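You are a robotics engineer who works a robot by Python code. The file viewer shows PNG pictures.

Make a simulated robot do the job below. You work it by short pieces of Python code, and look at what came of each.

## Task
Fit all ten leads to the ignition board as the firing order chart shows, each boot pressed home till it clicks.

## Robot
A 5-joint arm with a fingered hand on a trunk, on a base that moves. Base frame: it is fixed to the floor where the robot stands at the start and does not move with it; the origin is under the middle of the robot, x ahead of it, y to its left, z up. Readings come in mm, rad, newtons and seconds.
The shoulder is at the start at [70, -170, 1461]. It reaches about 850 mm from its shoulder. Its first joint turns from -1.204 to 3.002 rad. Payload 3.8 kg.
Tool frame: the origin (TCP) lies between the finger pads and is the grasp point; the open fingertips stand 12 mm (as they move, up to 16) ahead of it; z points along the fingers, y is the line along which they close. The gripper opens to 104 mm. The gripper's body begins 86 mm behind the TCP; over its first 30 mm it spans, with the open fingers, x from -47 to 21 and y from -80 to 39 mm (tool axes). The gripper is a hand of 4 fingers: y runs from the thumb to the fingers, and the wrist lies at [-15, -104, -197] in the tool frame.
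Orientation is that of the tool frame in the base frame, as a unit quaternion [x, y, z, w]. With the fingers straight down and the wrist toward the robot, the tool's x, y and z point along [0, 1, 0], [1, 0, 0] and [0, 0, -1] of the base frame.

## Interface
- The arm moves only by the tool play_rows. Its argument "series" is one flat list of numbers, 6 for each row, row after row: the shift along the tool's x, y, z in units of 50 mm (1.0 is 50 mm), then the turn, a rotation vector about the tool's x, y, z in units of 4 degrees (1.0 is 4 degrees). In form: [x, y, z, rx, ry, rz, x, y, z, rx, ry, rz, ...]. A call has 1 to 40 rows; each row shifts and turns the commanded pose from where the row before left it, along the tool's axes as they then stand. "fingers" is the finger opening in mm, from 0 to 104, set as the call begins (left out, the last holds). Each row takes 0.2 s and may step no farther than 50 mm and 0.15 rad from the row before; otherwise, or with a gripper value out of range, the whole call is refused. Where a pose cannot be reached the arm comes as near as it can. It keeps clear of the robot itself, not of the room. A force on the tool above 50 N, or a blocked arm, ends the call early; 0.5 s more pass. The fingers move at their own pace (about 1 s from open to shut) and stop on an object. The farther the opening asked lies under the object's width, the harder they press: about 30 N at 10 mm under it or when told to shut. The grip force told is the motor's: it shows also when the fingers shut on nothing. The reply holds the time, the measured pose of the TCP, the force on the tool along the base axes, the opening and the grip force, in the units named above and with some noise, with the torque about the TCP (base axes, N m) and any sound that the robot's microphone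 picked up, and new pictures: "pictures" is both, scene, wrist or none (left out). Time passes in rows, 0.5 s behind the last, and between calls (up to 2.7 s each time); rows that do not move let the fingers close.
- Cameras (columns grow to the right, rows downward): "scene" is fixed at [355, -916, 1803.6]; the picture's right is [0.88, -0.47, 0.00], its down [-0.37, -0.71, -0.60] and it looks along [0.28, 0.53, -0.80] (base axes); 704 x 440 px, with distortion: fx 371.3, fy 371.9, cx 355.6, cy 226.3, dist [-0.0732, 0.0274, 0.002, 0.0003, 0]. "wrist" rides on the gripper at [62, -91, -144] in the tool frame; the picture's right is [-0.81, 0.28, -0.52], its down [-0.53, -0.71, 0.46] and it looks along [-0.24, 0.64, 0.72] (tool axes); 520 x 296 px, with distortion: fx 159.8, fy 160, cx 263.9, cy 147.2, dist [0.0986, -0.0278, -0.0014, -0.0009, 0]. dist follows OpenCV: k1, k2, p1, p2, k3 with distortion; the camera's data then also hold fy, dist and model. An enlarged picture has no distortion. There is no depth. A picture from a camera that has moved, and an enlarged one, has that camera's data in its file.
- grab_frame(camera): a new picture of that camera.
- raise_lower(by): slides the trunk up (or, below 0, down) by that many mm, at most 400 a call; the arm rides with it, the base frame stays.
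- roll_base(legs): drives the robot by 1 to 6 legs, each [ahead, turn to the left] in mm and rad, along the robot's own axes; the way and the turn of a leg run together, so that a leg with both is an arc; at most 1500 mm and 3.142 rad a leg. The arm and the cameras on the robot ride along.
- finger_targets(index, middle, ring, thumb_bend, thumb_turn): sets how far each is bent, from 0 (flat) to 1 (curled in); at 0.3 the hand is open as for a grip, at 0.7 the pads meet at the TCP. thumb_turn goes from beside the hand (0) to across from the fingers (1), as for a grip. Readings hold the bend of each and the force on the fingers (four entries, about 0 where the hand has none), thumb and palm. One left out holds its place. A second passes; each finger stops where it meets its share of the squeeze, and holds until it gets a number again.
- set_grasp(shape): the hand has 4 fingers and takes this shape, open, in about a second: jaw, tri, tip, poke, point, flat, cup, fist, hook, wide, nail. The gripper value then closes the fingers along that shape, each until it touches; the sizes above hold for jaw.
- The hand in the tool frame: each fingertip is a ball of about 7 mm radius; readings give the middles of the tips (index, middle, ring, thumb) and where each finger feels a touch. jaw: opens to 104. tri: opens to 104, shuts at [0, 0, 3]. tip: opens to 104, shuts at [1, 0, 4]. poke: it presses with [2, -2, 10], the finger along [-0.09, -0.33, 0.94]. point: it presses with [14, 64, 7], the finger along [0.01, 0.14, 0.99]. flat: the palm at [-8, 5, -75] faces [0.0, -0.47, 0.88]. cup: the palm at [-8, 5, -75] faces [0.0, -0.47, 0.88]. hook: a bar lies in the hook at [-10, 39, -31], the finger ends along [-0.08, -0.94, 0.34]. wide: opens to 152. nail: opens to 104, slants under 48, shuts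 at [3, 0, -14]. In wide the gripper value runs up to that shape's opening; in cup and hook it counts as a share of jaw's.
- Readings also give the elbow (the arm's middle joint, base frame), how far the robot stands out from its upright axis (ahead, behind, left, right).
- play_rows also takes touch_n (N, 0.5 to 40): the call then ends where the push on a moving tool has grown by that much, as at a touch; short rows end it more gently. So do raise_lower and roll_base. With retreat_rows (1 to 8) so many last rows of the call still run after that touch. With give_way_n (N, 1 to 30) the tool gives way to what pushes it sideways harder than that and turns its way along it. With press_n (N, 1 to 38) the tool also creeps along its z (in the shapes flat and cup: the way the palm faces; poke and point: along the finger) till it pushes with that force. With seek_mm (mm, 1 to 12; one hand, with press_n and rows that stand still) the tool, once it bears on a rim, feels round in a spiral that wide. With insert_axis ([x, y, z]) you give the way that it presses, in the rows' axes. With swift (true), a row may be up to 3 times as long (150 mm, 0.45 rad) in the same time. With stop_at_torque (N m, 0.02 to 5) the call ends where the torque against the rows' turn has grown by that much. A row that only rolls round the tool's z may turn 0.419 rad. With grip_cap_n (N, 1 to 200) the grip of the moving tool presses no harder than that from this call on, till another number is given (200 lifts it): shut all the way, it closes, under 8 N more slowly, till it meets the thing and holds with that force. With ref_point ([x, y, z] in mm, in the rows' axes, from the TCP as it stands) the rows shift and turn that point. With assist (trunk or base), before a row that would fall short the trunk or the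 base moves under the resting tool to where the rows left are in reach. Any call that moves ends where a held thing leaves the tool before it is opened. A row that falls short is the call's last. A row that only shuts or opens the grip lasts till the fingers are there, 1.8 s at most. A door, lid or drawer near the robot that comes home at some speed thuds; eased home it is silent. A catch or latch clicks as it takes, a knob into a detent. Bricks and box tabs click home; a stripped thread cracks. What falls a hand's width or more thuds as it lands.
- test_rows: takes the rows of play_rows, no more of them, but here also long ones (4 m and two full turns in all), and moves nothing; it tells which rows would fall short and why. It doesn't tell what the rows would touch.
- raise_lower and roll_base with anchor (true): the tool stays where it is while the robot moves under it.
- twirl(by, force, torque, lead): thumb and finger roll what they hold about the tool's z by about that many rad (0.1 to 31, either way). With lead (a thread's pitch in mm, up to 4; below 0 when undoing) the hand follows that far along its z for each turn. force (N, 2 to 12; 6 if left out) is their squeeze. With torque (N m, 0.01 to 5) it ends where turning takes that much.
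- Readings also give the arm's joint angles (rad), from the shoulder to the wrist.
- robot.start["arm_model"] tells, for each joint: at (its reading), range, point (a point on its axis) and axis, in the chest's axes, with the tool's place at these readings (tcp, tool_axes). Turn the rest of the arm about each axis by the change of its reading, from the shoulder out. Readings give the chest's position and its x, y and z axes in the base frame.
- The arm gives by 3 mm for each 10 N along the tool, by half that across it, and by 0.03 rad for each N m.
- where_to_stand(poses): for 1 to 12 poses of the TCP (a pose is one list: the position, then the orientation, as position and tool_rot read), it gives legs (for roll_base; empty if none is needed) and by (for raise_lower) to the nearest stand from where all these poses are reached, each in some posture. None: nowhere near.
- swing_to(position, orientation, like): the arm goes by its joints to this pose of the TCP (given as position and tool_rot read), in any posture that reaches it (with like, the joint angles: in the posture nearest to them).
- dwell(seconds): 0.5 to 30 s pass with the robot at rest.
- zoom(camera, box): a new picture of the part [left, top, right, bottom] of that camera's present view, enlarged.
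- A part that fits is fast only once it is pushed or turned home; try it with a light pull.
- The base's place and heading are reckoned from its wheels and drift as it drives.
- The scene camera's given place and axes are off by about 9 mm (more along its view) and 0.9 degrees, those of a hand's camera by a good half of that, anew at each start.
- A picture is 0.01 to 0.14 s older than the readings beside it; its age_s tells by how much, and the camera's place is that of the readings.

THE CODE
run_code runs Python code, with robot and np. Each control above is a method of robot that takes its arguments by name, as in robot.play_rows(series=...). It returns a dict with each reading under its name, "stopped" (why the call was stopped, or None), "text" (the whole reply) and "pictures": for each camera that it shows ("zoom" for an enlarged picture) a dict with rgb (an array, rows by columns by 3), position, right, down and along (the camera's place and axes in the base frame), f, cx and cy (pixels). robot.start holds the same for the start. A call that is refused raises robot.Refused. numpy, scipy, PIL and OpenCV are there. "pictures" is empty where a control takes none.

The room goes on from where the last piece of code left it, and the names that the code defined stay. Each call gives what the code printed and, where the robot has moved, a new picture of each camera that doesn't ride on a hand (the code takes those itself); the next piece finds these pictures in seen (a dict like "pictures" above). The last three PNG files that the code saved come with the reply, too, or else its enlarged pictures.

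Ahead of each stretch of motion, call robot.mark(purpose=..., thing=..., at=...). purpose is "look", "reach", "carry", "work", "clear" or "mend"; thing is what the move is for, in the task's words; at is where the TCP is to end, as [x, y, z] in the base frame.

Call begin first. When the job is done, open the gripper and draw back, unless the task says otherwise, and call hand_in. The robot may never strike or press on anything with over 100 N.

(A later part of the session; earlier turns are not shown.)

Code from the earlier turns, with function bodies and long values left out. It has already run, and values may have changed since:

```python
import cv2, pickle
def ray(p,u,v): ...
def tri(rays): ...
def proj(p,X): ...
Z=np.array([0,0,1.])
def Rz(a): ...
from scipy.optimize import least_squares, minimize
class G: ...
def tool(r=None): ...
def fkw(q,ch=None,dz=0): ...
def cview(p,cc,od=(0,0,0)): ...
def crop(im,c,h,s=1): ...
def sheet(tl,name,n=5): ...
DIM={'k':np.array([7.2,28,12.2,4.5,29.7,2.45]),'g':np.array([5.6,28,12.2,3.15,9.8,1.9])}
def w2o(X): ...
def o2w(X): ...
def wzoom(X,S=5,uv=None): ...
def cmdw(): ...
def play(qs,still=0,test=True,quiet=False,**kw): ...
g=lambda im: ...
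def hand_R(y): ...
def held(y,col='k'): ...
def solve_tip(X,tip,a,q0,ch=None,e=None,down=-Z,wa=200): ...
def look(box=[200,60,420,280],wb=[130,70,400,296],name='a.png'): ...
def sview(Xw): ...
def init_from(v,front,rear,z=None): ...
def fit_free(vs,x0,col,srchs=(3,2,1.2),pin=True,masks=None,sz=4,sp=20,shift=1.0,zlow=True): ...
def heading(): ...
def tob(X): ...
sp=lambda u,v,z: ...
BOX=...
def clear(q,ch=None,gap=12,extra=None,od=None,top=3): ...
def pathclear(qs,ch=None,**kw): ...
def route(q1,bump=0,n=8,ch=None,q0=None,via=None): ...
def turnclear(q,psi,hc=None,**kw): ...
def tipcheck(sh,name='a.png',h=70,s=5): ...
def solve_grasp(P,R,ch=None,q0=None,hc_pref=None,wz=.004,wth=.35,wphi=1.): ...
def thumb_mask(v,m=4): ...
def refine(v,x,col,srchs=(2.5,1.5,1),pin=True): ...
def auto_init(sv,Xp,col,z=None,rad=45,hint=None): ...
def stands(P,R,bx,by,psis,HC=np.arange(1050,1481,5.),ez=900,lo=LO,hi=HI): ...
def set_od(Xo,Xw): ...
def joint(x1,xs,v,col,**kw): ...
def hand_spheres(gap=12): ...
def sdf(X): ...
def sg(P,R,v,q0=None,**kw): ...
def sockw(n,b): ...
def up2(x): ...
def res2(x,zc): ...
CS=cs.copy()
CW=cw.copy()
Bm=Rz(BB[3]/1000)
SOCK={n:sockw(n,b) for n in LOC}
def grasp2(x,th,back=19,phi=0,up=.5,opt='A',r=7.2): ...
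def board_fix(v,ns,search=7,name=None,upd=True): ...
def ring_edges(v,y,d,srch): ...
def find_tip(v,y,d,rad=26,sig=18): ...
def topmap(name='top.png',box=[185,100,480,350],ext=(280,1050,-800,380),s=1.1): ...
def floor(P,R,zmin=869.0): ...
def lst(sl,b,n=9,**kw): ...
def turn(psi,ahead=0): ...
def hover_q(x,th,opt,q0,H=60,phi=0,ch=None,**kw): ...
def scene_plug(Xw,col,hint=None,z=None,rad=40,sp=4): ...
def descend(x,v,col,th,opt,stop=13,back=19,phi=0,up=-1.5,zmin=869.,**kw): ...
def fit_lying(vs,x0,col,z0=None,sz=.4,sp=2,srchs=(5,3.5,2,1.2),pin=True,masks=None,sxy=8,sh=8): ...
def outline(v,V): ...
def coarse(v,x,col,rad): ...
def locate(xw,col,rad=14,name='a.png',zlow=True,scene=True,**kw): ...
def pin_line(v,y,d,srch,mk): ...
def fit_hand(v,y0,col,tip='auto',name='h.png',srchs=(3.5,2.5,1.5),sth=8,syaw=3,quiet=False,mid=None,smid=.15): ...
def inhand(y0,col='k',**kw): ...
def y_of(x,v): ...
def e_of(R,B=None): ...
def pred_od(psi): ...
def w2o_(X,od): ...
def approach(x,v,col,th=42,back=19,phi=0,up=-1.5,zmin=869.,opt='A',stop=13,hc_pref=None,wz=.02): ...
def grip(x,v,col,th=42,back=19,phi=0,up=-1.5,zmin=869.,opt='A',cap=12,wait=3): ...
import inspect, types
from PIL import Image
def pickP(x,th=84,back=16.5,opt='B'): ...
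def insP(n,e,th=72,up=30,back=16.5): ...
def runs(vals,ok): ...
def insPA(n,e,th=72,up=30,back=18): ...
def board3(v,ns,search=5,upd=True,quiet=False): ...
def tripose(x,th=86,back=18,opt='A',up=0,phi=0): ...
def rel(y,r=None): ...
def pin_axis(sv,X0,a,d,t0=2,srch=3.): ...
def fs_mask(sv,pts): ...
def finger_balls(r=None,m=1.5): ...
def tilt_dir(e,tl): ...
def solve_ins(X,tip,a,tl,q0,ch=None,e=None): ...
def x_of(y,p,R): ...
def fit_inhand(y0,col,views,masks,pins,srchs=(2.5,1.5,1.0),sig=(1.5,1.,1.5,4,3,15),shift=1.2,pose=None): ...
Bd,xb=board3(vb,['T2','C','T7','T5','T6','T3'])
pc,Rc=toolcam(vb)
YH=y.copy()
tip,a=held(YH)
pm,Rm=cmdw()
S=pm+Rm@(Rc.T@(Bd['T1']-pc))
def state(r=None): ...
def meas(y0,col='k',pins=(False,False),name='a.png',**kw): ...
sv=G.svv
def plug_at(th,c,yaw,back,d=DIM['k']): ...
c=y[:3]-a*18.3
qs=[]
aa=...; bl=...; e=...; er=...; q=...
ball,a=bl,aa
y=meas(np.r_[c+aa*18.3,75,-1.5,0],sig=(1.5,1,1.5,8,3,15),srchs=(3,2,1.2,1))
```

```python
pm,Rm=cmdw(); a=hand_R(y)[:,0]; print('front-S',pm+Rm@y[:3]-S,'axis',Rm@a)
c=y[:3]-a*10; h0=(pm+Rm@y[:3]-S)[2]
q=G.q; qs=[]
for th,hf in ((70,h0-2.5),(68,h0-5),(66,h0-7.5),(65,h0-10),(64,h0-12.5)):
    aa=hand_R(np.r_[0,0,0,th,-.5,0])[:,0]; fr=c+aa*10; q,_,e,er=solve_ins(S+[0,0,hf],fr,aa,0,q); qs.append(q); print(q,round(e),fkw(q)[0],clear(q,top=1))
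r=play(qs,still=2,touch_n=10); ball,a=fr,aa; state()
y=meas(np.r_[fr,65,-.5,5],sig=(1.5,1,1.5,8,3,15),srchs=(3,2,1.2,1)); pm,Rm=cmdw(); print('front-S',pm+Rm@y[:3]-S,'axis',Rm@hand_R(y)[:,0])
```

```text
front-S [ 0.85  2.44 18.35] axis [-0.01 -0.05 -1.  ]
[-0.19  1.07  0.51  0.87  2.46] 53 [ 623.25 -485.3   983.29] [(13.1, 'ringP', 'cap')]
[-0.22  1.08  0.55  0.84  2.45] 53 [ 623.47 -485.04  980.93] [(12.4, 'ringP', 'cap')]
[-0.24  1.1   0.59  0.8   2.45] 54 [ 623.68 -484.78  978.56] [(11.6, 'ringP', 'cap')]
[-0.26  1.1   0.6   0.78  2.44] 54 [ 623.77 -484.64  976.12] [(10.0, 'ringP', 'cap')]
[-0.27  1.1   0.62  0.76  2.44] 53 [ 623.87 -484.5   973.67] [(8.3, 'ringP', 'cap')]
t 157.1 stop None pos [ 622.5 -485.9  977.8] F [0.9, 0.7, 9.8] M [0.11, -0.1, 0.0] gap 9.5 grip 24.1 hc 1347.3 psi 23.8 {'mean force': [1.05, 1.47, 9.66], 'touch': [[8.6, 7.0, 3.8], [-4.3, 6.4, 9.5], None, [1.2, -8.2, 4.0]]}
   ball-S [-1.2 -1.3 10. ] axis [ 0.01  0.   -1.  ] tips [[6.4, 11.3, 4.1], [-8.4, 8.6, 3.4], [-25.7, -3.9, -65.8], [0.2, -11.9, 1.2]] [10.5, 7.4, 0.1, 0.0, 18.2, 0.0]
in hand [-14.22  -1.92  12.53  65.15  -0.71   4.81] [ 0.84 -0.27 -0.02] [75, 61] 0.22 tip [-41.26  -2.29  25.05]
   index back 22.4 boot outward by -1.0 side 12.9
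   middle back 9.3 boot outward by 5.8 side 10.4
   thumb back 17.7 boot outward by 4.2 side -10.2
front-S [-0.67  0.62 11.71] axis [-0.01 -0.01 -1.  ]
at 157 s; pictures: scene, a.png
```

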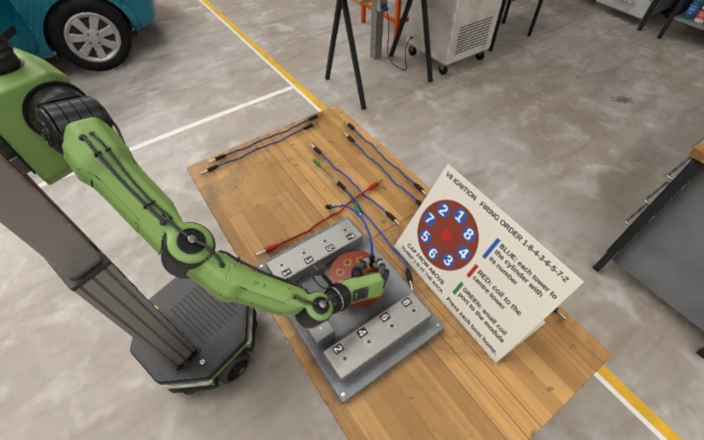

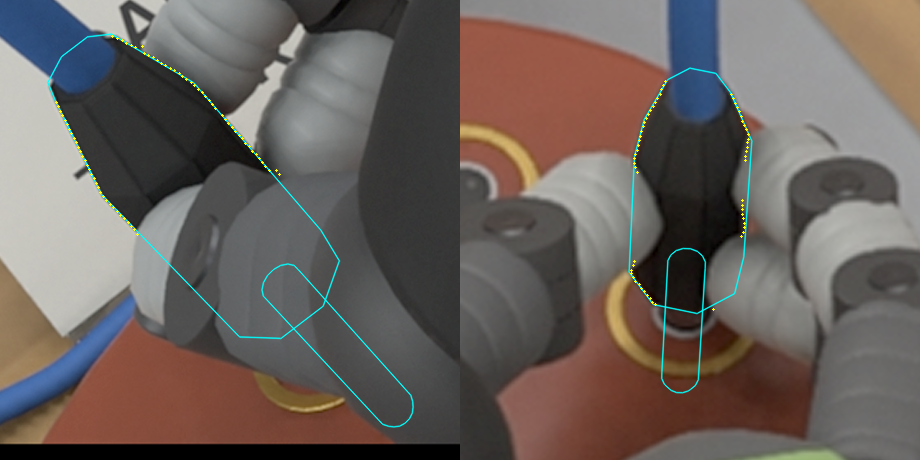

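```python
pm,Rm=cmdw(); aa=hand_R(y)[:,0]; fr=y[:3].copy(); X0=pm+Rm@fr; q=G.q; qs=[]
aa=hand_R(y+[0,0,0,1.0,0,0])[:,0]
for dz in (2,4,6,8):
    q,_,e,er=solve_ins(X0+[.3,.3,-dz],fr,aa,0,q); qs.append(q)
r=play(qs,still=2,touch_n=12); ball,a=fr,aa; state(); print(r['text'][:300])
y=meas(y,sig=(1.5,1,1.5,8,3,15),srchs=(3,2,1.2,1)); pm,Rm=cmdw(); print('front-S',pm+Rm@y[:3]-S,'axis',Rm@hand_R(y)[:,0])
```

```text
t 158.6 stop None pos [ 622.7 -485.8  969.8] F [-1.0, -0.4, 8.5] M [0.1, 0.0, 0.0] gap 9.1 grip 24.0 hc 1347.2 psi 23.8 {'mean force': [-0.75, 0.53, 9.54], 'touch': [[10.4, 5.8, 4.2], [-4.0, 5.9, 10.1], None, [2.1, -8.6, 3.9]]}
   ball-S [0.2 0.9 3.6] axis [-0.01  0.   -1.  ] tips [[8.6, 11.2, 3.7], [-8.4, 8.6, 3.4], [-25.7, -3.9, -65.8], [0.9, -12.2, 2.3]] [11.1, 7.5, 0.0, 0.0, 19.2, 0.1]
time_s: 158.6
position: [622.7, -485.8, 969.8]
tool_rot: [0.755, 0.366, 0.491, -0.234]
wrist_force: [-1.0, -0.4, 8.5]
mean force: [-0.75, 0.53, 9.54]
moment: [0.1, 0.0, 0.0]
finger_gap: 9.1
finger_force: 24.0
shape: tri
bend: [0.67, 0.69, 1.0, 0.64, 1.0]
finger forces: [11.1, 7.5, 0.0, 0.0, 19.2, 0.
in hand [-13.18  -1.85  12.51  66.72  -0.27   4.74] [0.32 0.97 0.58] [78, 64] 0.18 tip [-40.56  -1.99  24.29]
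   index back 23.6 boot outward by -0.5 side 12.9
   middle back 8.0 boot outward by 6.5 side 10.4
   thumb back 16.9 boot outward by 3.8 side -10.4
front-S [0.33 1.29 4.73] axis [-0.01 -0.01 -1.  ]
at 159 s; pictures: scene, a.png
```

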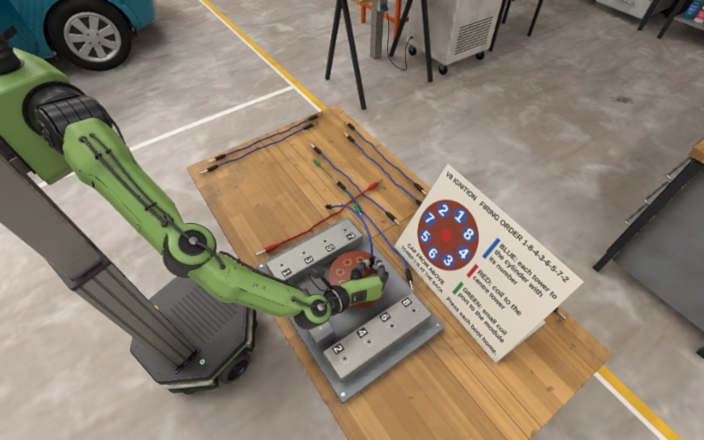

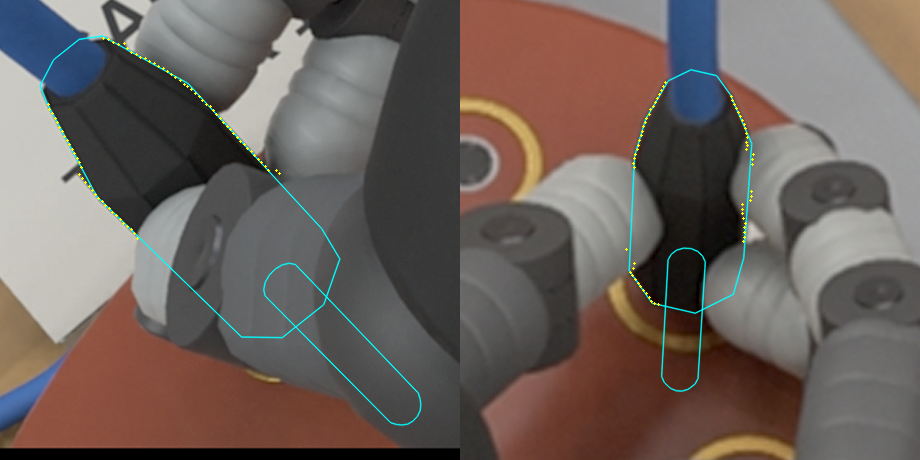

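```python
pm,Rm=cmdw(); aa=hand_R(y)[:,0]; fr=y[:3].copy(); X0=pm+Rm@fr; q=G.q; qs=[]; ax0=Rm@aa; Rk=Rm
def down_rows(dzs,ref,lat=(0,0),a=None):
    pm,Rm=cmdw(); X0=pm+Rm@ref; q=G.q; out=[]; a=Rm.T@(-Z)
    for dz in dzs:
        q,_,e,er=solve_tip(X0+[lat[0],lat[1],-dz],ref,a,q); out.append(q)
    return out
r=play(down_rows((2,4,5.5,7),fr),still=2,touch_n=12); ball,a=fr,aa; state(); print([l for l in r['text'].split('\n') if 'sound' in l.lower() or 'click' in l.lower() or 'hear' in l.lower()])
y=meas(y,sig=(1.5,1,1.5,8,3,15),srchs=(3,2,1.2,1)); pm,Rm=cmdw(); print('front-S',pm+Rm@y[:3]-S,'axis',Rm@hand_R(y)[:,0])
```

```text
t 160.0 stop None pos [ 622.2 -486.7  963.9] F [-2.0, -0.6, 13.4] M [0.07, -0.03, 0.03] gap 9.0 grip 24.3 hc 1343.3 psi 23.8 {'mean force': [-2.44, -0.11, 12.87], 'touch': [[10.6, 6.5, 4.0], [-5.3, 6.1, 10.4], [-34.8, 17.6, -33.6], [2.4, -8.3, 3.6]], 'heard': 'snap'}
   ball-S [ 0.   0.2 -1.3] axis [-0.01 -0.01 -1.  ] tips [[10.3, 10.1, 3.9], [-8.4, 8.6, 3.4], [-25.7, -3.9, -65.8], [0.9, -12.2, 2.3]] [10.5, 7.2, 0.8, 0.0, 20.9, 0.1]
['heard: snap']
in hand [-12.22  -2.19  12.    66.77  -0.39   1.51] [-0.15  0.33  0.05] [75, 58] 0.18 tip [-39.6   -2.4   23.75]
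   index back 24.0 boot outward by -1.4 side 12.1
   middle back 7.0 boot outward by 6.4 side 10.7
   thumb back 15.8 boot outward by 3.7 side -10.1
front-S [-0.59  0.61 -0.02] axis [-0.01 -0.01 -1.  ]
at 160 s; pictures: scene, a.png
```

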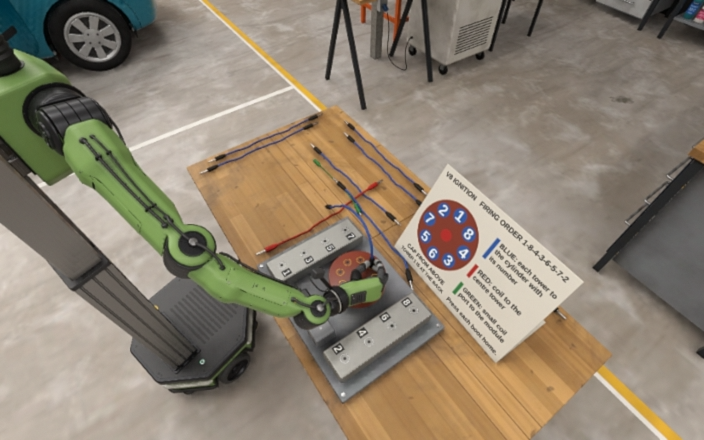

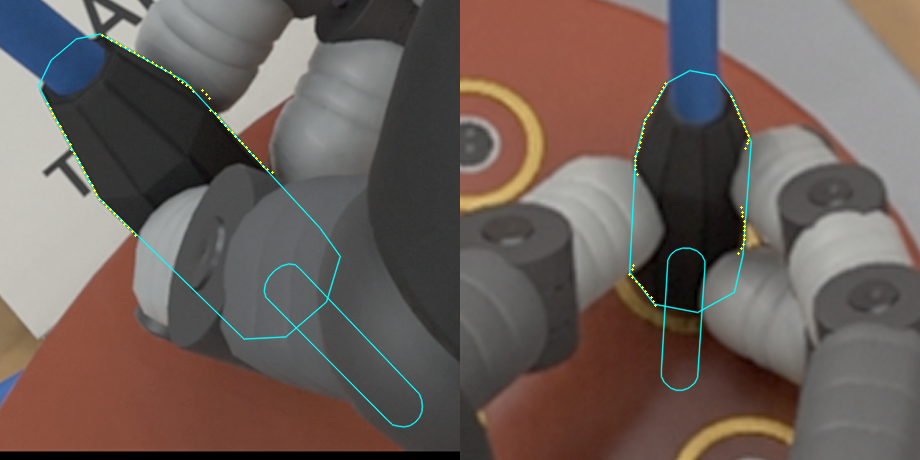

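```python
def hand_spheres(gap=12):
    h=gap/2-5.; S=[]
    def chain(n,pts,m=2):
        for i,(a,b) in enumerate(zip(pts[:-1],pts[1:])):
            for t in np.arange(m)/m: S.append((n+str(i),*(np.array(a)*(1-t)+np.array(b)*t)))
        S.append((n+str(len(pts)-1),*pts[-1]))
    chain('idx',[(7.5,11+h,4,6.8),(8,24+h*.8,-6,8.3),(9.5,35+h*.5,-26,9.5),(11,28,-62,12)])
    chain('mid',[(-9,10+h,3.3,6.8),(-9.3,24+h*.8,-7,8.3),(-10,37+h*.5,-28,9.5),(-11,27,-62,12)])
    chain('ring',[(-25.5,-5,-64,7),(-26,-3,-46,8),(-28,18,-38,9),(-33,26,-62,12)],1)
    chain('th',[(0,-12.5-h,2,7),(0,-26-h*.85,-9,9.5),(-2,-39-h*.4,-34,14),(-5,-40,-72,22)])
    S+=[('palm',-13,8,-88,33),('palm2',-13,-25,-110,34),('palm3',-15,-50,-130,37),('flange',-15,-71,-153,42),('wrist',-15,-104,-197,47),('cam',62,-91,-148,19),('stalk',35,-93,-165,13)]
    return [s[0] for s in S],np.array([s[1:4] for s in S],float),np.array([s[4] for s in S],float)
def overlay(sv,gap=10,s=2,sel=None):
    p,R=tool(); nm,C,r=hand_spheres(gap); im=cv2.resize(g(sv['rgb']),None,fx=s,fy=s,interpolation=cv2.INTER_CUBIC)
    for n,c,b in zip(nm,C,r):
        if sel and not n.startswith(sel): continue
        X=p+R@c; u=proj(sv,X)*s+(s-1)/2; cv2.circle(im,(int(u[0]),int(u[1])),int(b*s*sv['f']/((X-sv['position'])@sv['along'])),(0,255,255),1,cv2.LINE_AA)
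    return im
p,R=tool(); sv=sview(o2w(p+R@np.array([0,0,-35.]))); Image.fromarray(overlay(sv,sel=('idx','mid','th','ring'))).save('a.png')
sv=cview(robot.zoom(camera='scene',box=[250,215,426,325])['pictures']['zoom'],CS); Image.fromarray(overlay(sv,sel=('palm','fl','wr','cam','st'))).save('b.png')
```

```text
at 160 s; pictures: a.png, b.png
```

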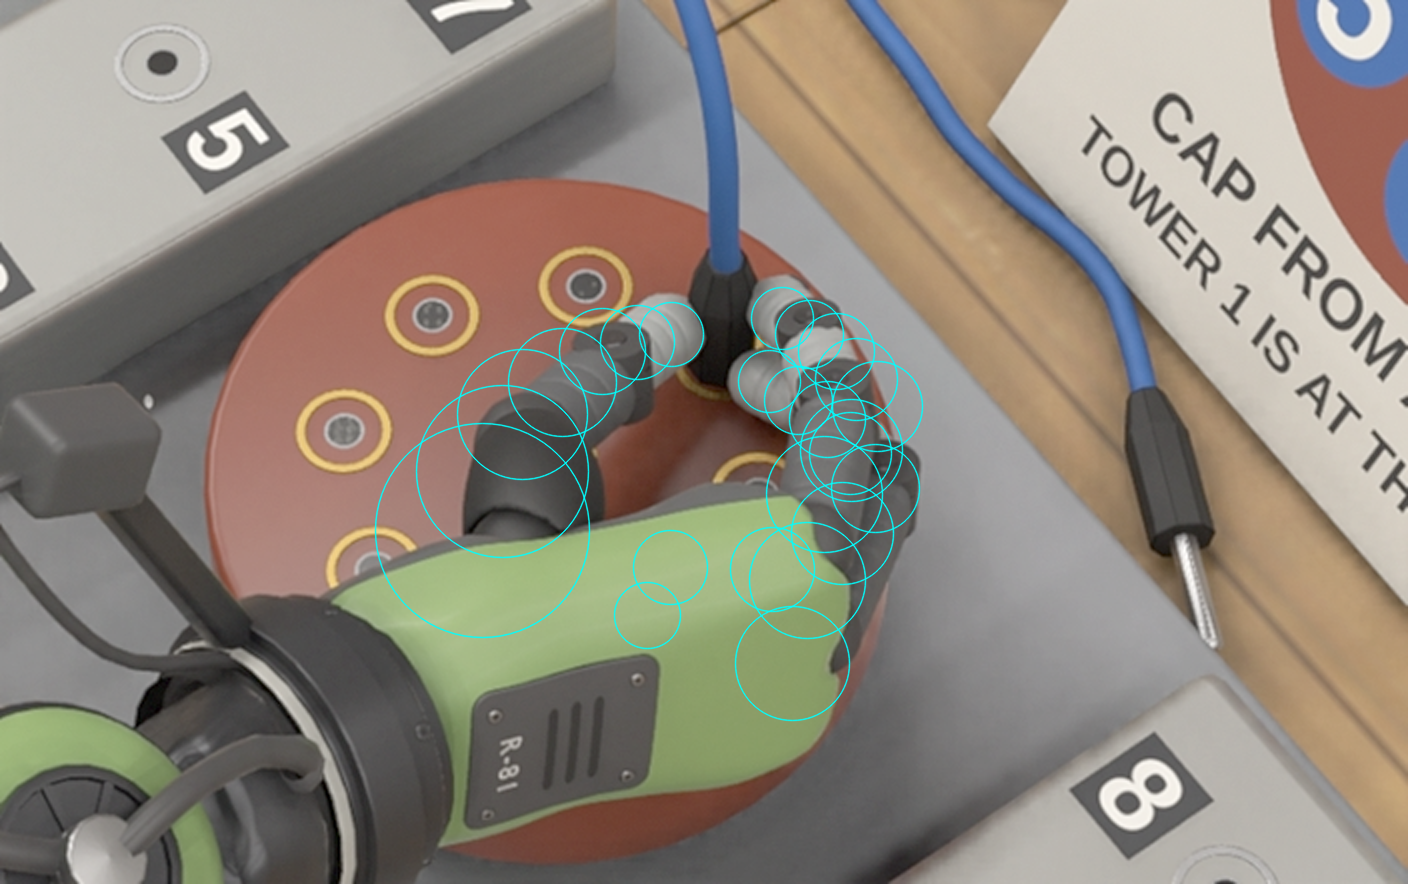

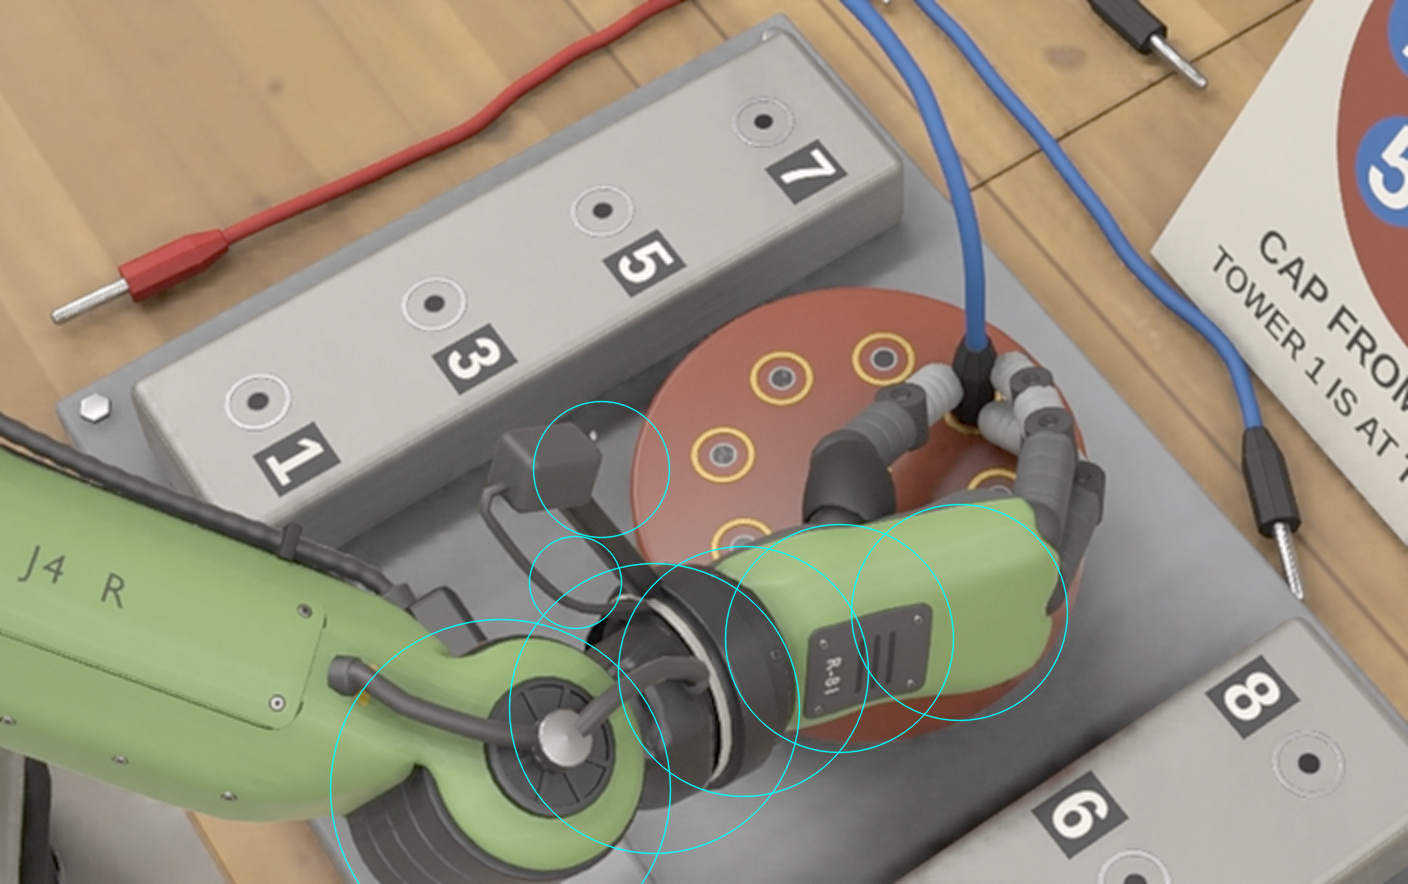

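```python
def hand_spheres(gap=12):
    h=gap/2-5.; S=[]
    def chain(n,pts,m=2):
        for i,(a,b) in enumerate(zip(pts[:-1],pts[1:])):
            for t in np.arange(m)/m: S.append((n+str(i),*(np.array(a)*(1-t)+np.array(b)*t)))
        S.append((n+str(len(pts)-1),*pts[-1]))
    chain('idx',[(7.5,11+h,4,6.8),(8,21+h*.8,-3,7.8),(9.5,31+h*.5,-22,8.8),(11,30,-58,11.5)])
    chain('mid',[(-9,10+h,3.3,6.8),(-9.3,22+h*.8,-4,7.8),(-10,35+h*.5,-24,8.8),(-11,31,-60,11.5)])
    chain('ring',[(-25.5,-5,-64,7),(-26,-3,-46,8),(-28,18,-38,9),(-30,33,-37,9),(-33,27,-64,12)],1)
    chain('th',[(0,-12.5-h,2,7),(0,-25-h*.85,-3,9),(-1,-36-h*.45,-25,11.5),(-3,-34,-58,17)])
    S+=[('palm',-13,8,-86,32),('palm2',-13,-25,-106,33),('palm3',-15,-50,-128,36),('flange',-15,-71,-153,42),('wrist',-15,-104,-197,47),('cam',66,-99,-152,19),('stalk',38,-98,-165,12)]
    return [s[0] for s in S],np.array([s[1:4] for s in S],float),np.array([s[4] for s in S],float)
robot.mark(purpose='work',thing='light pull on the boot in tower 1',at=[float(x) for x in (tool()[0]+[0,0,3]).round()])
r=play(down_rows((-4,-7.5),fr),still=2); state()
```

```text
t 161.3 stop None pos [ 620.9 -488.2  964.9] F [-0.2, 3.3, -1.4] M [0.04, 0.09, -0.02] gap 9.0 grip 24.2 hc 1346.5 psi 23.8 {'mean force': [-1.05, 2.12, -0.38], 'touch': [[9.9, 5.7, 5.0], [-5.2, 5.8, 10.0], None, [0.9, -8.0, 4.4]]}
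   ball-S [-1.4 -1.3 -0.3] axis [-0.01 -0.01 -1.  ] tips [[10.3, 10.1, 3.9], [-8.4, 8.6, 3.4], [-25.7, -3.9, -65.8], [0.4, -11.8, 2.2]] [10.1, 6.7, 0.0, 0.0, 17.9, 0.1]
at 161 s; pictures: scene
```

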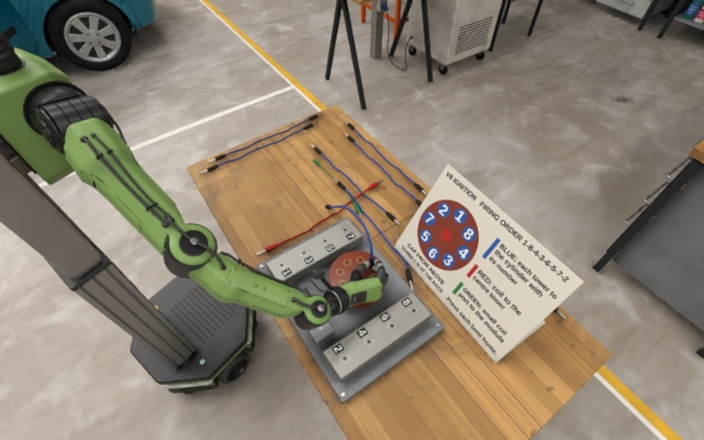

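```python
r=play(down_rows((-3.5,),fr),still=2); state()
G.done=list(set(list(G.done)+['T1'])); print(G.done)
topmap()
```

```text
t 162.4 stop None pos [ 622.1 -487.6  968.8] F [-0.8, -1.6, 0.5] M [0.03, 0.01, -0.03] gap 6.5 grip 23.1 hc 1347.0 psi 23.7 {'mean force': [-1.99, 0.31, -3.56], 'touch': [[5.3, 4.0, 5.4], [-3.6, 5.3, 9.6], None, [-1.6, -7.9, 4.5]]}
   ball-S [-0.2 -0.7  3.6] axis [-0.01 -0.01 -1.  ] tips [[4.7, 7.5, 2.9], [-9.2, 8.2, 2.6], [-25.7, -3.9, -65.8], [-2.6, -11.4, 1.9]] [10.4, 6.8, 0.0, 0.0, 15.3, 0.1]
['T1']
at 163 s; pictures: scene, top.png
```

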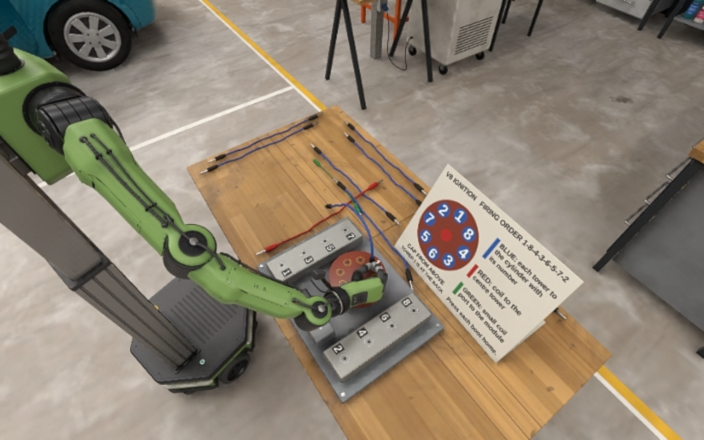

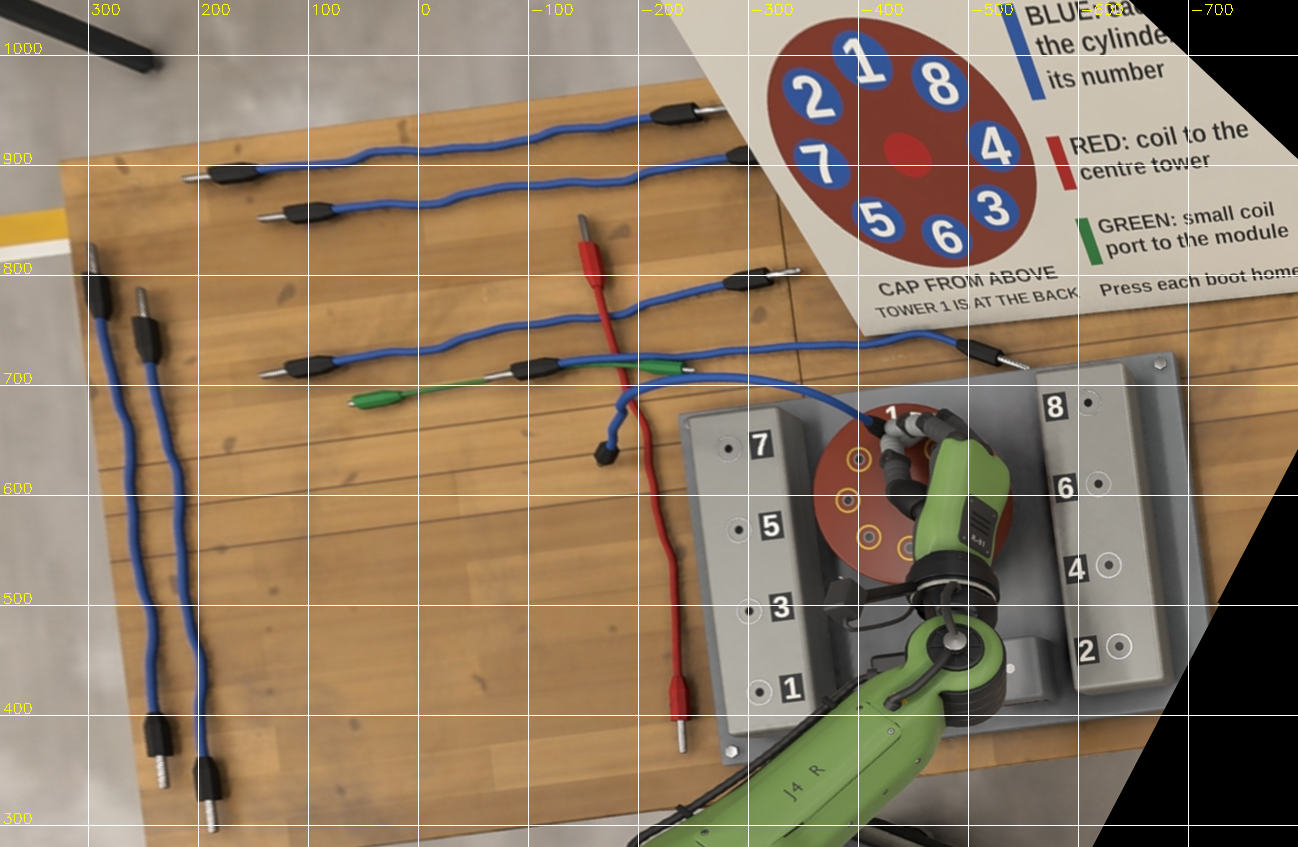

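```python
M=G.M
sv=cview(robot.zoom(camera='scene',box=[300,170,420,290])['pictures']['zoom'],CS); sv['cache']={}
wv=cview(robot.grab_frame(camera='wrist')['pictures']['wrist'],CW)
Image.fromarray(cv2.resize(sv['rgb'],None,fx=2,fy=2,interpolation=cv2.INTER_CUBIC)).save('a.png')
wz=wzoom(None,2.0,(150,120)); Image.fromarray(cv2.resize(g(wz['rgb']),None,fx=2,fy=2,interpolation=cv2.INTER_CUBIC)).save('b.png')
print(sv['rgb'].shape,wz['rgb'].shape); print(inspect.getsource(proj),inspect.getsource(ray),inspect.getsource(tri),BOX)
```

```text
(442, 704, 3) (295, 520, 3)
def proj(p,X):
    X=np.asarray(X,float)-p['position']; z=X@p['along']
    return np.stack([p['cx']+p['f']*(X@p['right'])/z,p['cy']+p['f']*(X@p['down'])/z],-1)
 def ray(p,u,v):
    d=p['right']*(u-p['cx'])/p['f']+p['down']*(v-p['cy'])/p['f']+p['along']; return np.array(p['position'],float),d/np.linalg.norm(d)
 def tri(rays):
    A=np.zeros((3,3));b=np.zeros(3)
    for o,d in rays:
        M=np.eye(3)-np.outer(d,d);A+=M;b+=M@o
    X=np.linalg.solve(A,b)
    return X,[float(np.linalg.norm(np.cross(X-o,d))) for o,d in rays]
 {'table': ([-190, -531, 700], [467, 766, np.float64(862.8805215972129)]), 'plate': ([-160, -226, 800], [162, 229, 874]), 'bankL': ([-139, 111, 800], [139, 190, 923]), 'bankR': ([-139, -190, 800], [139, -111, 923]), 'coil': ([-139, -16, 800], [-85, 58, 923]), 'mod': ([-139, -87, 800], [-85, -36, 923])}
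at 163 s; pictures: a.png, b.png
```

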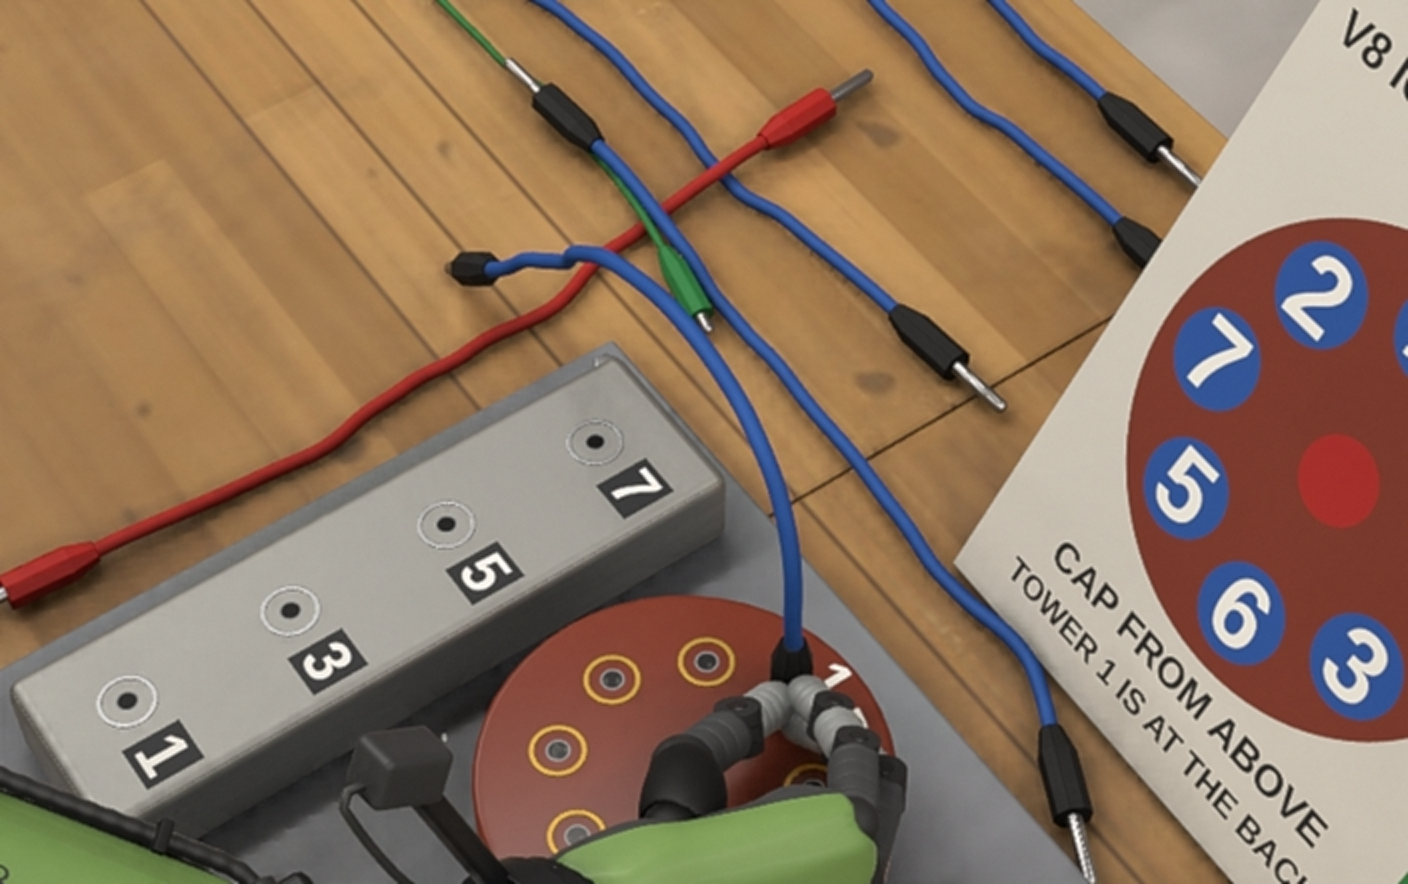

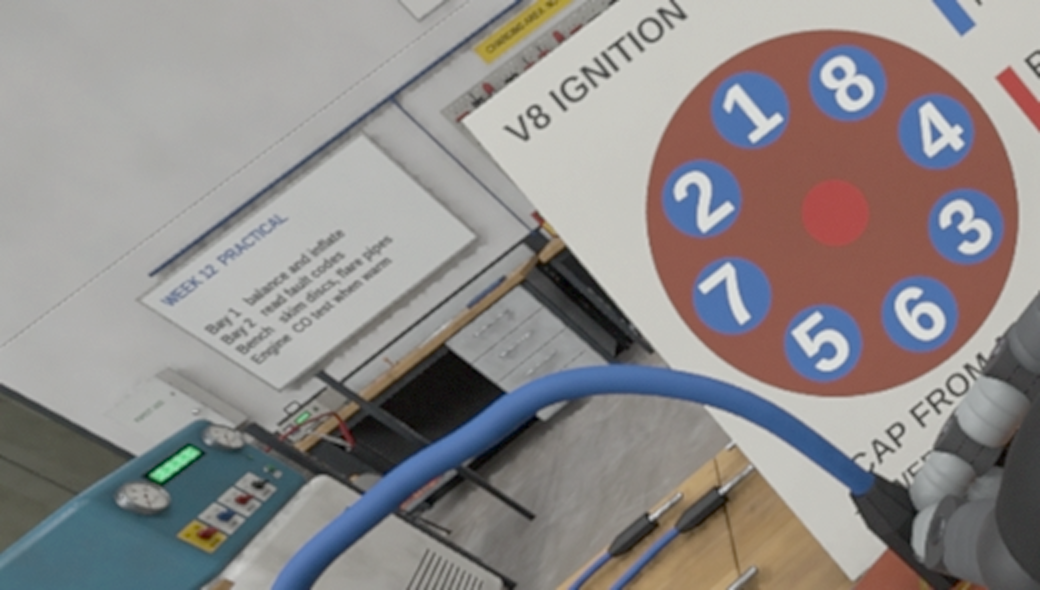

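```python
class Rod:
    """quasi-static lead: head plug held, tail plug free or held; units mm, weight of 1 mm cable = 1"""
    def __init__(s,L=365,lam=130,mp=200,n=22,pin=30,r=3.5,rb=7.2):
        s.l=np.r_[np.full(n,L/n),40+pin-2.5]; s.n=n; s.EI=lam**3; s.mp=mp; s.r=r; s.rb=rb; s.pin=pin; s.T=None; s.N=None; s.Xp=None
    def pts(s,T,X0):
        X=X0+np.vstack([np.zeros(3),np.cumsum(T*s.l[:,None],0)]); return np.vstack([X[:-1],X[-2]+T[-1]*12,X[-2]+T[-1]*40,X[-1]])
    def solve(s,X0,t0,end=None,mu=.6,obst=True,it=400,extra=None):
        n=s.n; l=s.l; w=np.r_[l[0]/2,np.full(n-1,l[0]),l[0]/2,s.mp*.45,s.mp*.45,s.mp*.1]; rad=np.r_[np.full(n+1,s.r),s.rb,s.rb,2.5]; k=np.r_[2,np.ones(n-1),2]*s.EI/l[0]
        def E(x):
            V=x.reshape(-1,3); nv=np.linalg.norm(V,axis=1)[:,None]; T=V/nv; X=s.pts(T,X0); D=np.diff(np.vstack([t0,T]),axis=0)
            e=.5*(k*(D*D).sum(1)).sum()+w@X[:,2]+1e4*((nv-1)**2).sum(); gX=np.outer(w,Z); gT=k[:,None]*D; gT[:-1]-=k[1:,None]*D[1:]
            if obst:
                dd,nn=gsd(X); pen=np.maximum(rad-dd,0); e+=150*(pen**2).sum(); gX=gX-300*pen[:,None]*nn; s._N=300*pen
            if s.N is not None and end is None:
                dx=X-s.Xp; m=np.sqrt((dx*dx).sum(1)+.25); e+=mu*(s.N*m).sum(); gX=gX+(mu*s.N/m)[:,None]*dx
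            if end is not None:
                a=X[n]-end[0]; b=T[-1]-end[1]; e+=100*a@a+2e6*b@b; gX[n]+=200*a; gT[-1]+=4e6*b
            gT[:n]+=l[:n,None]*np.cumsum(gX[::-1],0)[::-1][1:n+1]; gT[n]+=12*gX[n+1]+40*gX[n+2]+l[n]*gX[n+3]
            return e/1e4,(((gT-T*(gT*T).sum(1)[:,None])/nv+2e4*(nv-1)*T)/1e4).ravel()
        r=minimize(E,s.T.ravel(),jac=True,method='L-BFGS-B',options=dict(maxiter=it,ftol=1e-11,gtol=1e-5,maxcor=30)); V=r.x.reshape(-1,3); s.T=V/np.linalg.norm(V,axis=1)[:,None]; E(r.x); s.X=s.pts(s.T,X0)
        if obst: s.N=s._N if s.N is None else .5*(s.N+s._N)
        s.Xp=s.X.copy(); return s.X
    def arc(s,t0,t1,via=None):
        u=np.linspace(0,1,s.n+1)[:,None]; T=(1-u)**2*np.array(t0)+u*u*np.array(t1)+2*u*(1-u)*(np.array(via) if via is not None else (np.array(t0)+t1)/2); s.T=T/np.linalg.norm(T,axis=1)[:,None]; s.N=None
_BA=np.array([a for a,b in BOX.values()],float); _BB=np.array([b for a,b in BOX.values()],float)
def gsd(Xw):
    X=tob(Xw); c=(_BA+_BB)/2; hw=(_BB-_BA)/2; Q=X[:,None]-c; d=np.abs(Q)-hw; o=np.maximum(d,0); no=np.linalg.norm(o,axis=-1); D=no+np.minimum(d.max(-1),0)
    N=np.where(no[...,None]>0,o/np.maximum(no,1e-9)[...,None],d==d.max(-1,keepdims=True))*np.sign(Q)
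    rr=np.hypot(X[:,0]-40,X[:,1])+1e-9; d2=np.stack([rr-76,X[:,2]-948],1); o=np.maximum(d2,0); no=np.linalg.norm(o,axis=1); Dc=no+np.minimum(d2.max(1),0); n2=np.where(no[:,None]>0,o/np.maximum(no,1e-9)[:,None],d2==d2.max(1,keepdims=True))
    Nc=np.stack([n2[:,0]*(X[:,0]-40)/rr,n2[:,0]*X[:,1]/rr,n2[:,1]],1); D=np.c_[D,Dc]; N=np.concatenate([N,Nc[:,None]],1); i=D.argmin(1); j=np.arange(len(X))
    return D[j,i],N[j,i]@Bm.T
def px2ray(v,u,w,s=2): return ray(v,(u-(s-1)/2)/s,(w-(s-1)/2)/s)
def dist_px(v,U):
    """undistort full-frame wrist pixels"""
    K=np.array([[159.8,0,263.9],[0,160,147.2],[0,0,1]]); return cv2.undistortPoints(np.array(U,np.float32).reshape(-1,1,2),K,np.array([.0986,-.0278,-.0014,-.0009,0]),P=K).reshape(-1,2)
wz2=wzoom(None,2.0,(140,222)); Image.fromarray(cv2.resize(g(wz2['rgb']),None,fx=2,fy=2,interpolation=cv2.INTER_CUBIC)).save('b.png')
def show_rod(views,Xs,name='a.png',s=2):
    out=[]
    for v,od in views:
        im=cv2.resize(g(v['rgb']),None,fx=s,fy=s,interpolation=cv2.INTER_CUBIC)
        for X,c in zip(Xs,[(255,255,0),(0,255,0),(255,0,255),(0,255,255)]*4):
            for x in X:
                x=w2o(x) if od else x
                if (x-v['position'])@v['along']>10: u=proj(v,x)*s+(s-1)/2; cv2.circle(im,(int(u[0]),int(u[1])),3,c,-1)
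        out.append(im)
    W=max(o.shape[1] for o in out); Image.fromarray(np.vstack([np.pad(o,((0,0),(0,W-o.shape[1]),(0,0))) for o in out])).save(name)
Xs=[]
for lam,mp in ((130,200),(100,200),(80,200)):
    R1=Rod(lam=lam,mp=mp); R1.arc(Z,[0,.5,-.8],[0,1,0]); 
    for i in range(3): X=R1.solve(SOCK['T1']+[0,0,40],Z,mu=.05)
    print(lam,X[-1].round(),X[:,2].max().round(),R1.T[-1]); Xs.append(X)
show_rod([(sv,0),(wz2,1)],Xs,s=1.5)
```

```text
130 [ 626. -125.  865.] 1040.0 [ 0.    0.89 -0.46]
100 [ 626. -115.  865.] 1028.0 [-0.    0.99 -0.16]
80 [ 580. -113.  869.] 1022.0 [-0.13  0.99 -0.03]
at 163 s; pictures: b.png, a.png
```

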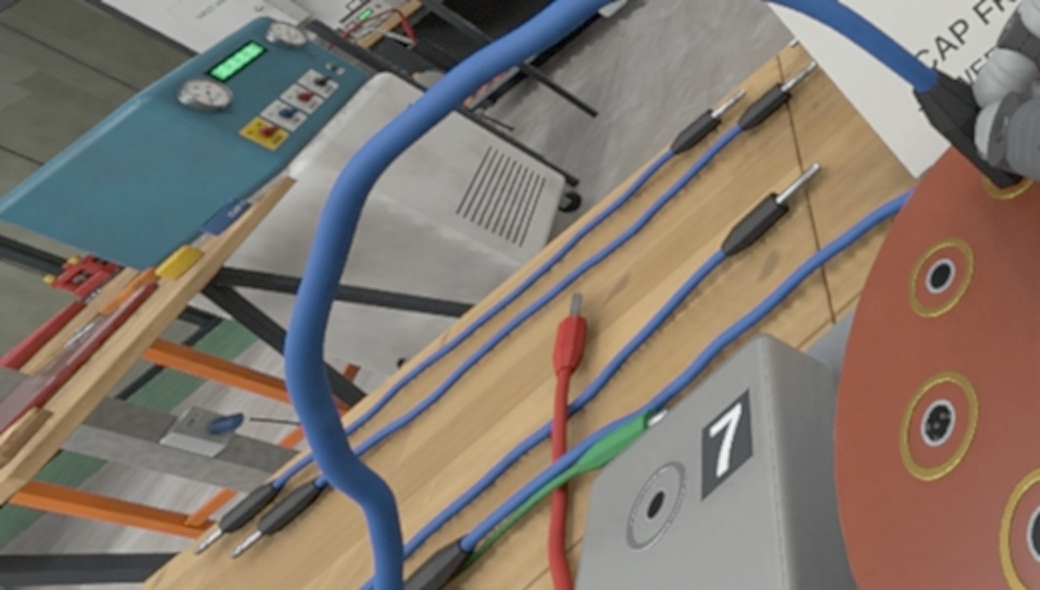

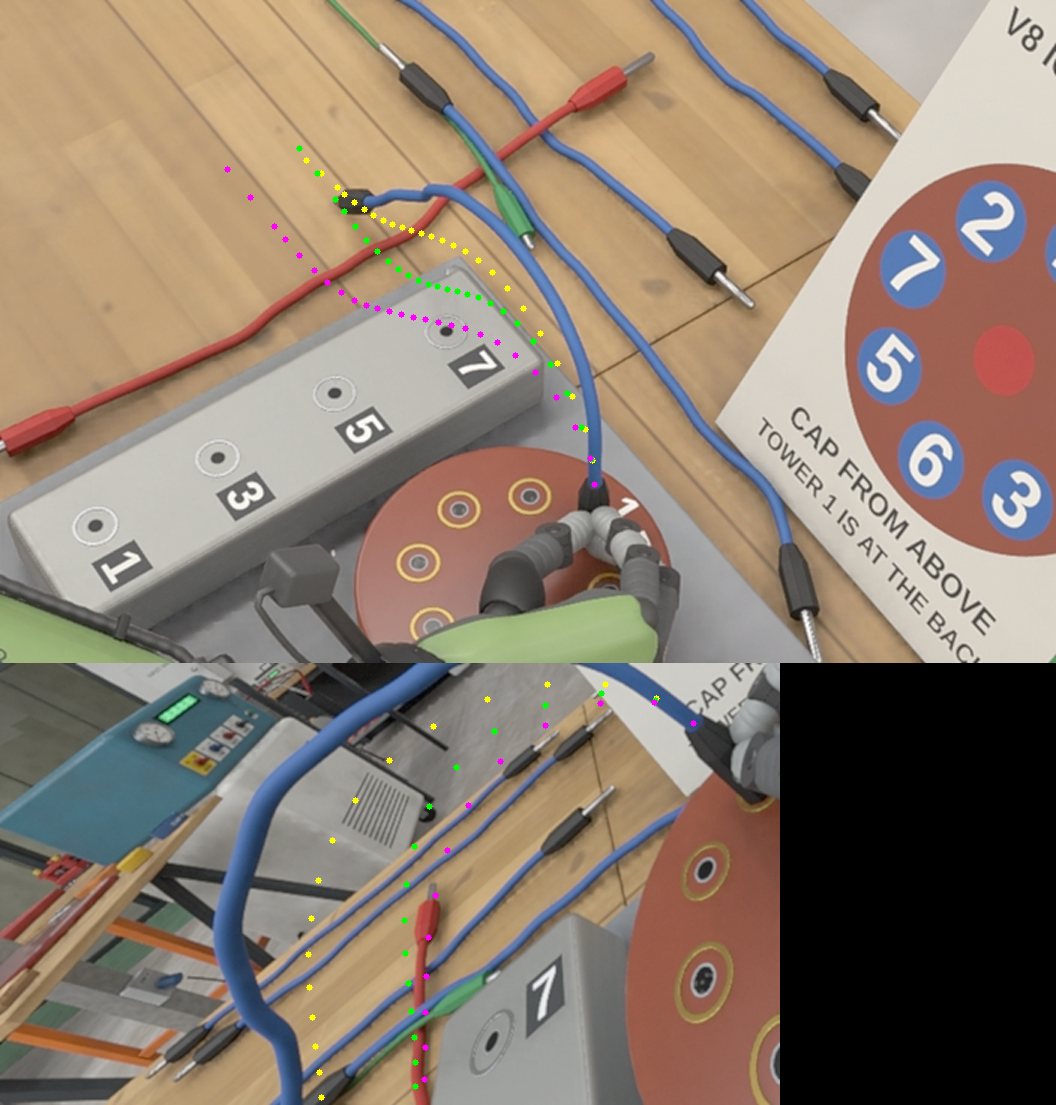

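```python
SP=np.array([(792,640),(793,570),(783,500),(760,430),(725,365),(685,315),(640,278),(600,255),(572,253),(565,262),(530,260),(495,268),(455,268)],float)
WR=[px2ray(wz,*u) for u in [(865,487),(820,445),(760,410),(690,385),(620,378),(560,390),(500,422),(440,455),(380,497),(320,545)]]+[px2ray(wz2,*u) for u in [(400,132),(360,170),(335,220),(318,290),(303,350),(312,420),(340,470),(378,500),(385,560)]]
SPd=np.array([np.interp(np.linspace(0,12,240),np.arange(13),SP[:,i]) for i in (0,1)]).T
P3=[];j0=0
for o,dd in WR:
    best=min(((tri([(o2w(o),Rz(G.od[2]/1000)@dd),px2ray(sv,*u)])[1][0],j) for j,u in enumerate(SPd) if j>=j0-10 and j<j0+60)); j0=best[1]
    X=tri([(o2w(o),Rz(G.od[2]/1000)@dd),px2ray(sv,*SPd[j0])])[0]; P3.append(X); print(X.round(),round(best[0],1),j0)
P3=np.array(P3); print(np.linalg.norm(np.diff(P3,axis=0),axis=1).sum())
for lam,mp in ((130,200),(160,200),(200,200),(160,100)):
    R1=Rod(lam=lam,mp=mp); R1.arc(Z,[0,.5,-.8],[0,1,0]); X=R1.solve(SOCK['T1']+[0,0,40],Z,mu=0); X0=X[-1].copy()
    R1.Xp[-1]=[640,-168,865.4]; R1.N=np.r_[np.zeros(25),3000]; X=R1.solve(SOCK['T1']+[0,0,40],Z,mu=1)
    print(lam,mp,'free tip',X0.round(),'pinned',X[-1].round(),'top',X[:,2].max().round(),R1.T[-1],'err',np.mean([np.linalg.norm(X-p,axis=1).min() for p in P3]).round(1))
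```

```text
[ 627. -474.  987.] 1.3 0
[ 626. -475. 1005.] 0.0 6
[ 628. -470. 1020.] 0.1 17
[ 630. -462. 1034.] 0.1 29
[ 633. -452. 1044.] 0.1 41
[ 635. -440. 1049.] 0.0 51
[ 638. -425. 1051.] 0.2 62
[ 638. -409. 1053.] 0.1 73
[ 639. -393. 1054.] 0.1 85
[ 638. -377. 1053.] 0.2 97
[ 638. -380. 1053.] 0.1 94
[ 637. -368. 1052.] 0.1 103
[ 636. -354. 1047.] 0.0 112
[ 636. -335. 1036.] 0.0 123
[ 635. -319. 1027.] 0.2 134
[ 635. -299. 1012.] 0.1 149
[ 637. -282.  994.] 0.1 158
[ 640. -269.  976.] 0.0 168
[ 636. -254.  960.] 0.2 192
307.5025690780298
130 200 free tip [ 626. -125.  865.] pinned [ 640. -168.  865.] top 1050.0 [ 0.46  0.71 -0.53] err 40.1
160 200 free tip [ 626. -150.  865.] pinned [ 640. -168.  865.] top 1061.0 [ 0.03  0.6  -0.8 ] err 9.6
200 200 free tip [ 626. -149.  900.] pinned [ 640. -168.  865.] top 1061.0 [ 0.03  0.58 -0.82] err 10.0
160 100 free tip [ 626. -153.  865.] pinned [ 640. -168.  865.] top 1061.0 [ 0.03  0.59 -0.81] err 9.7
at 163 s; pictures: none, as the robot has not moved
```

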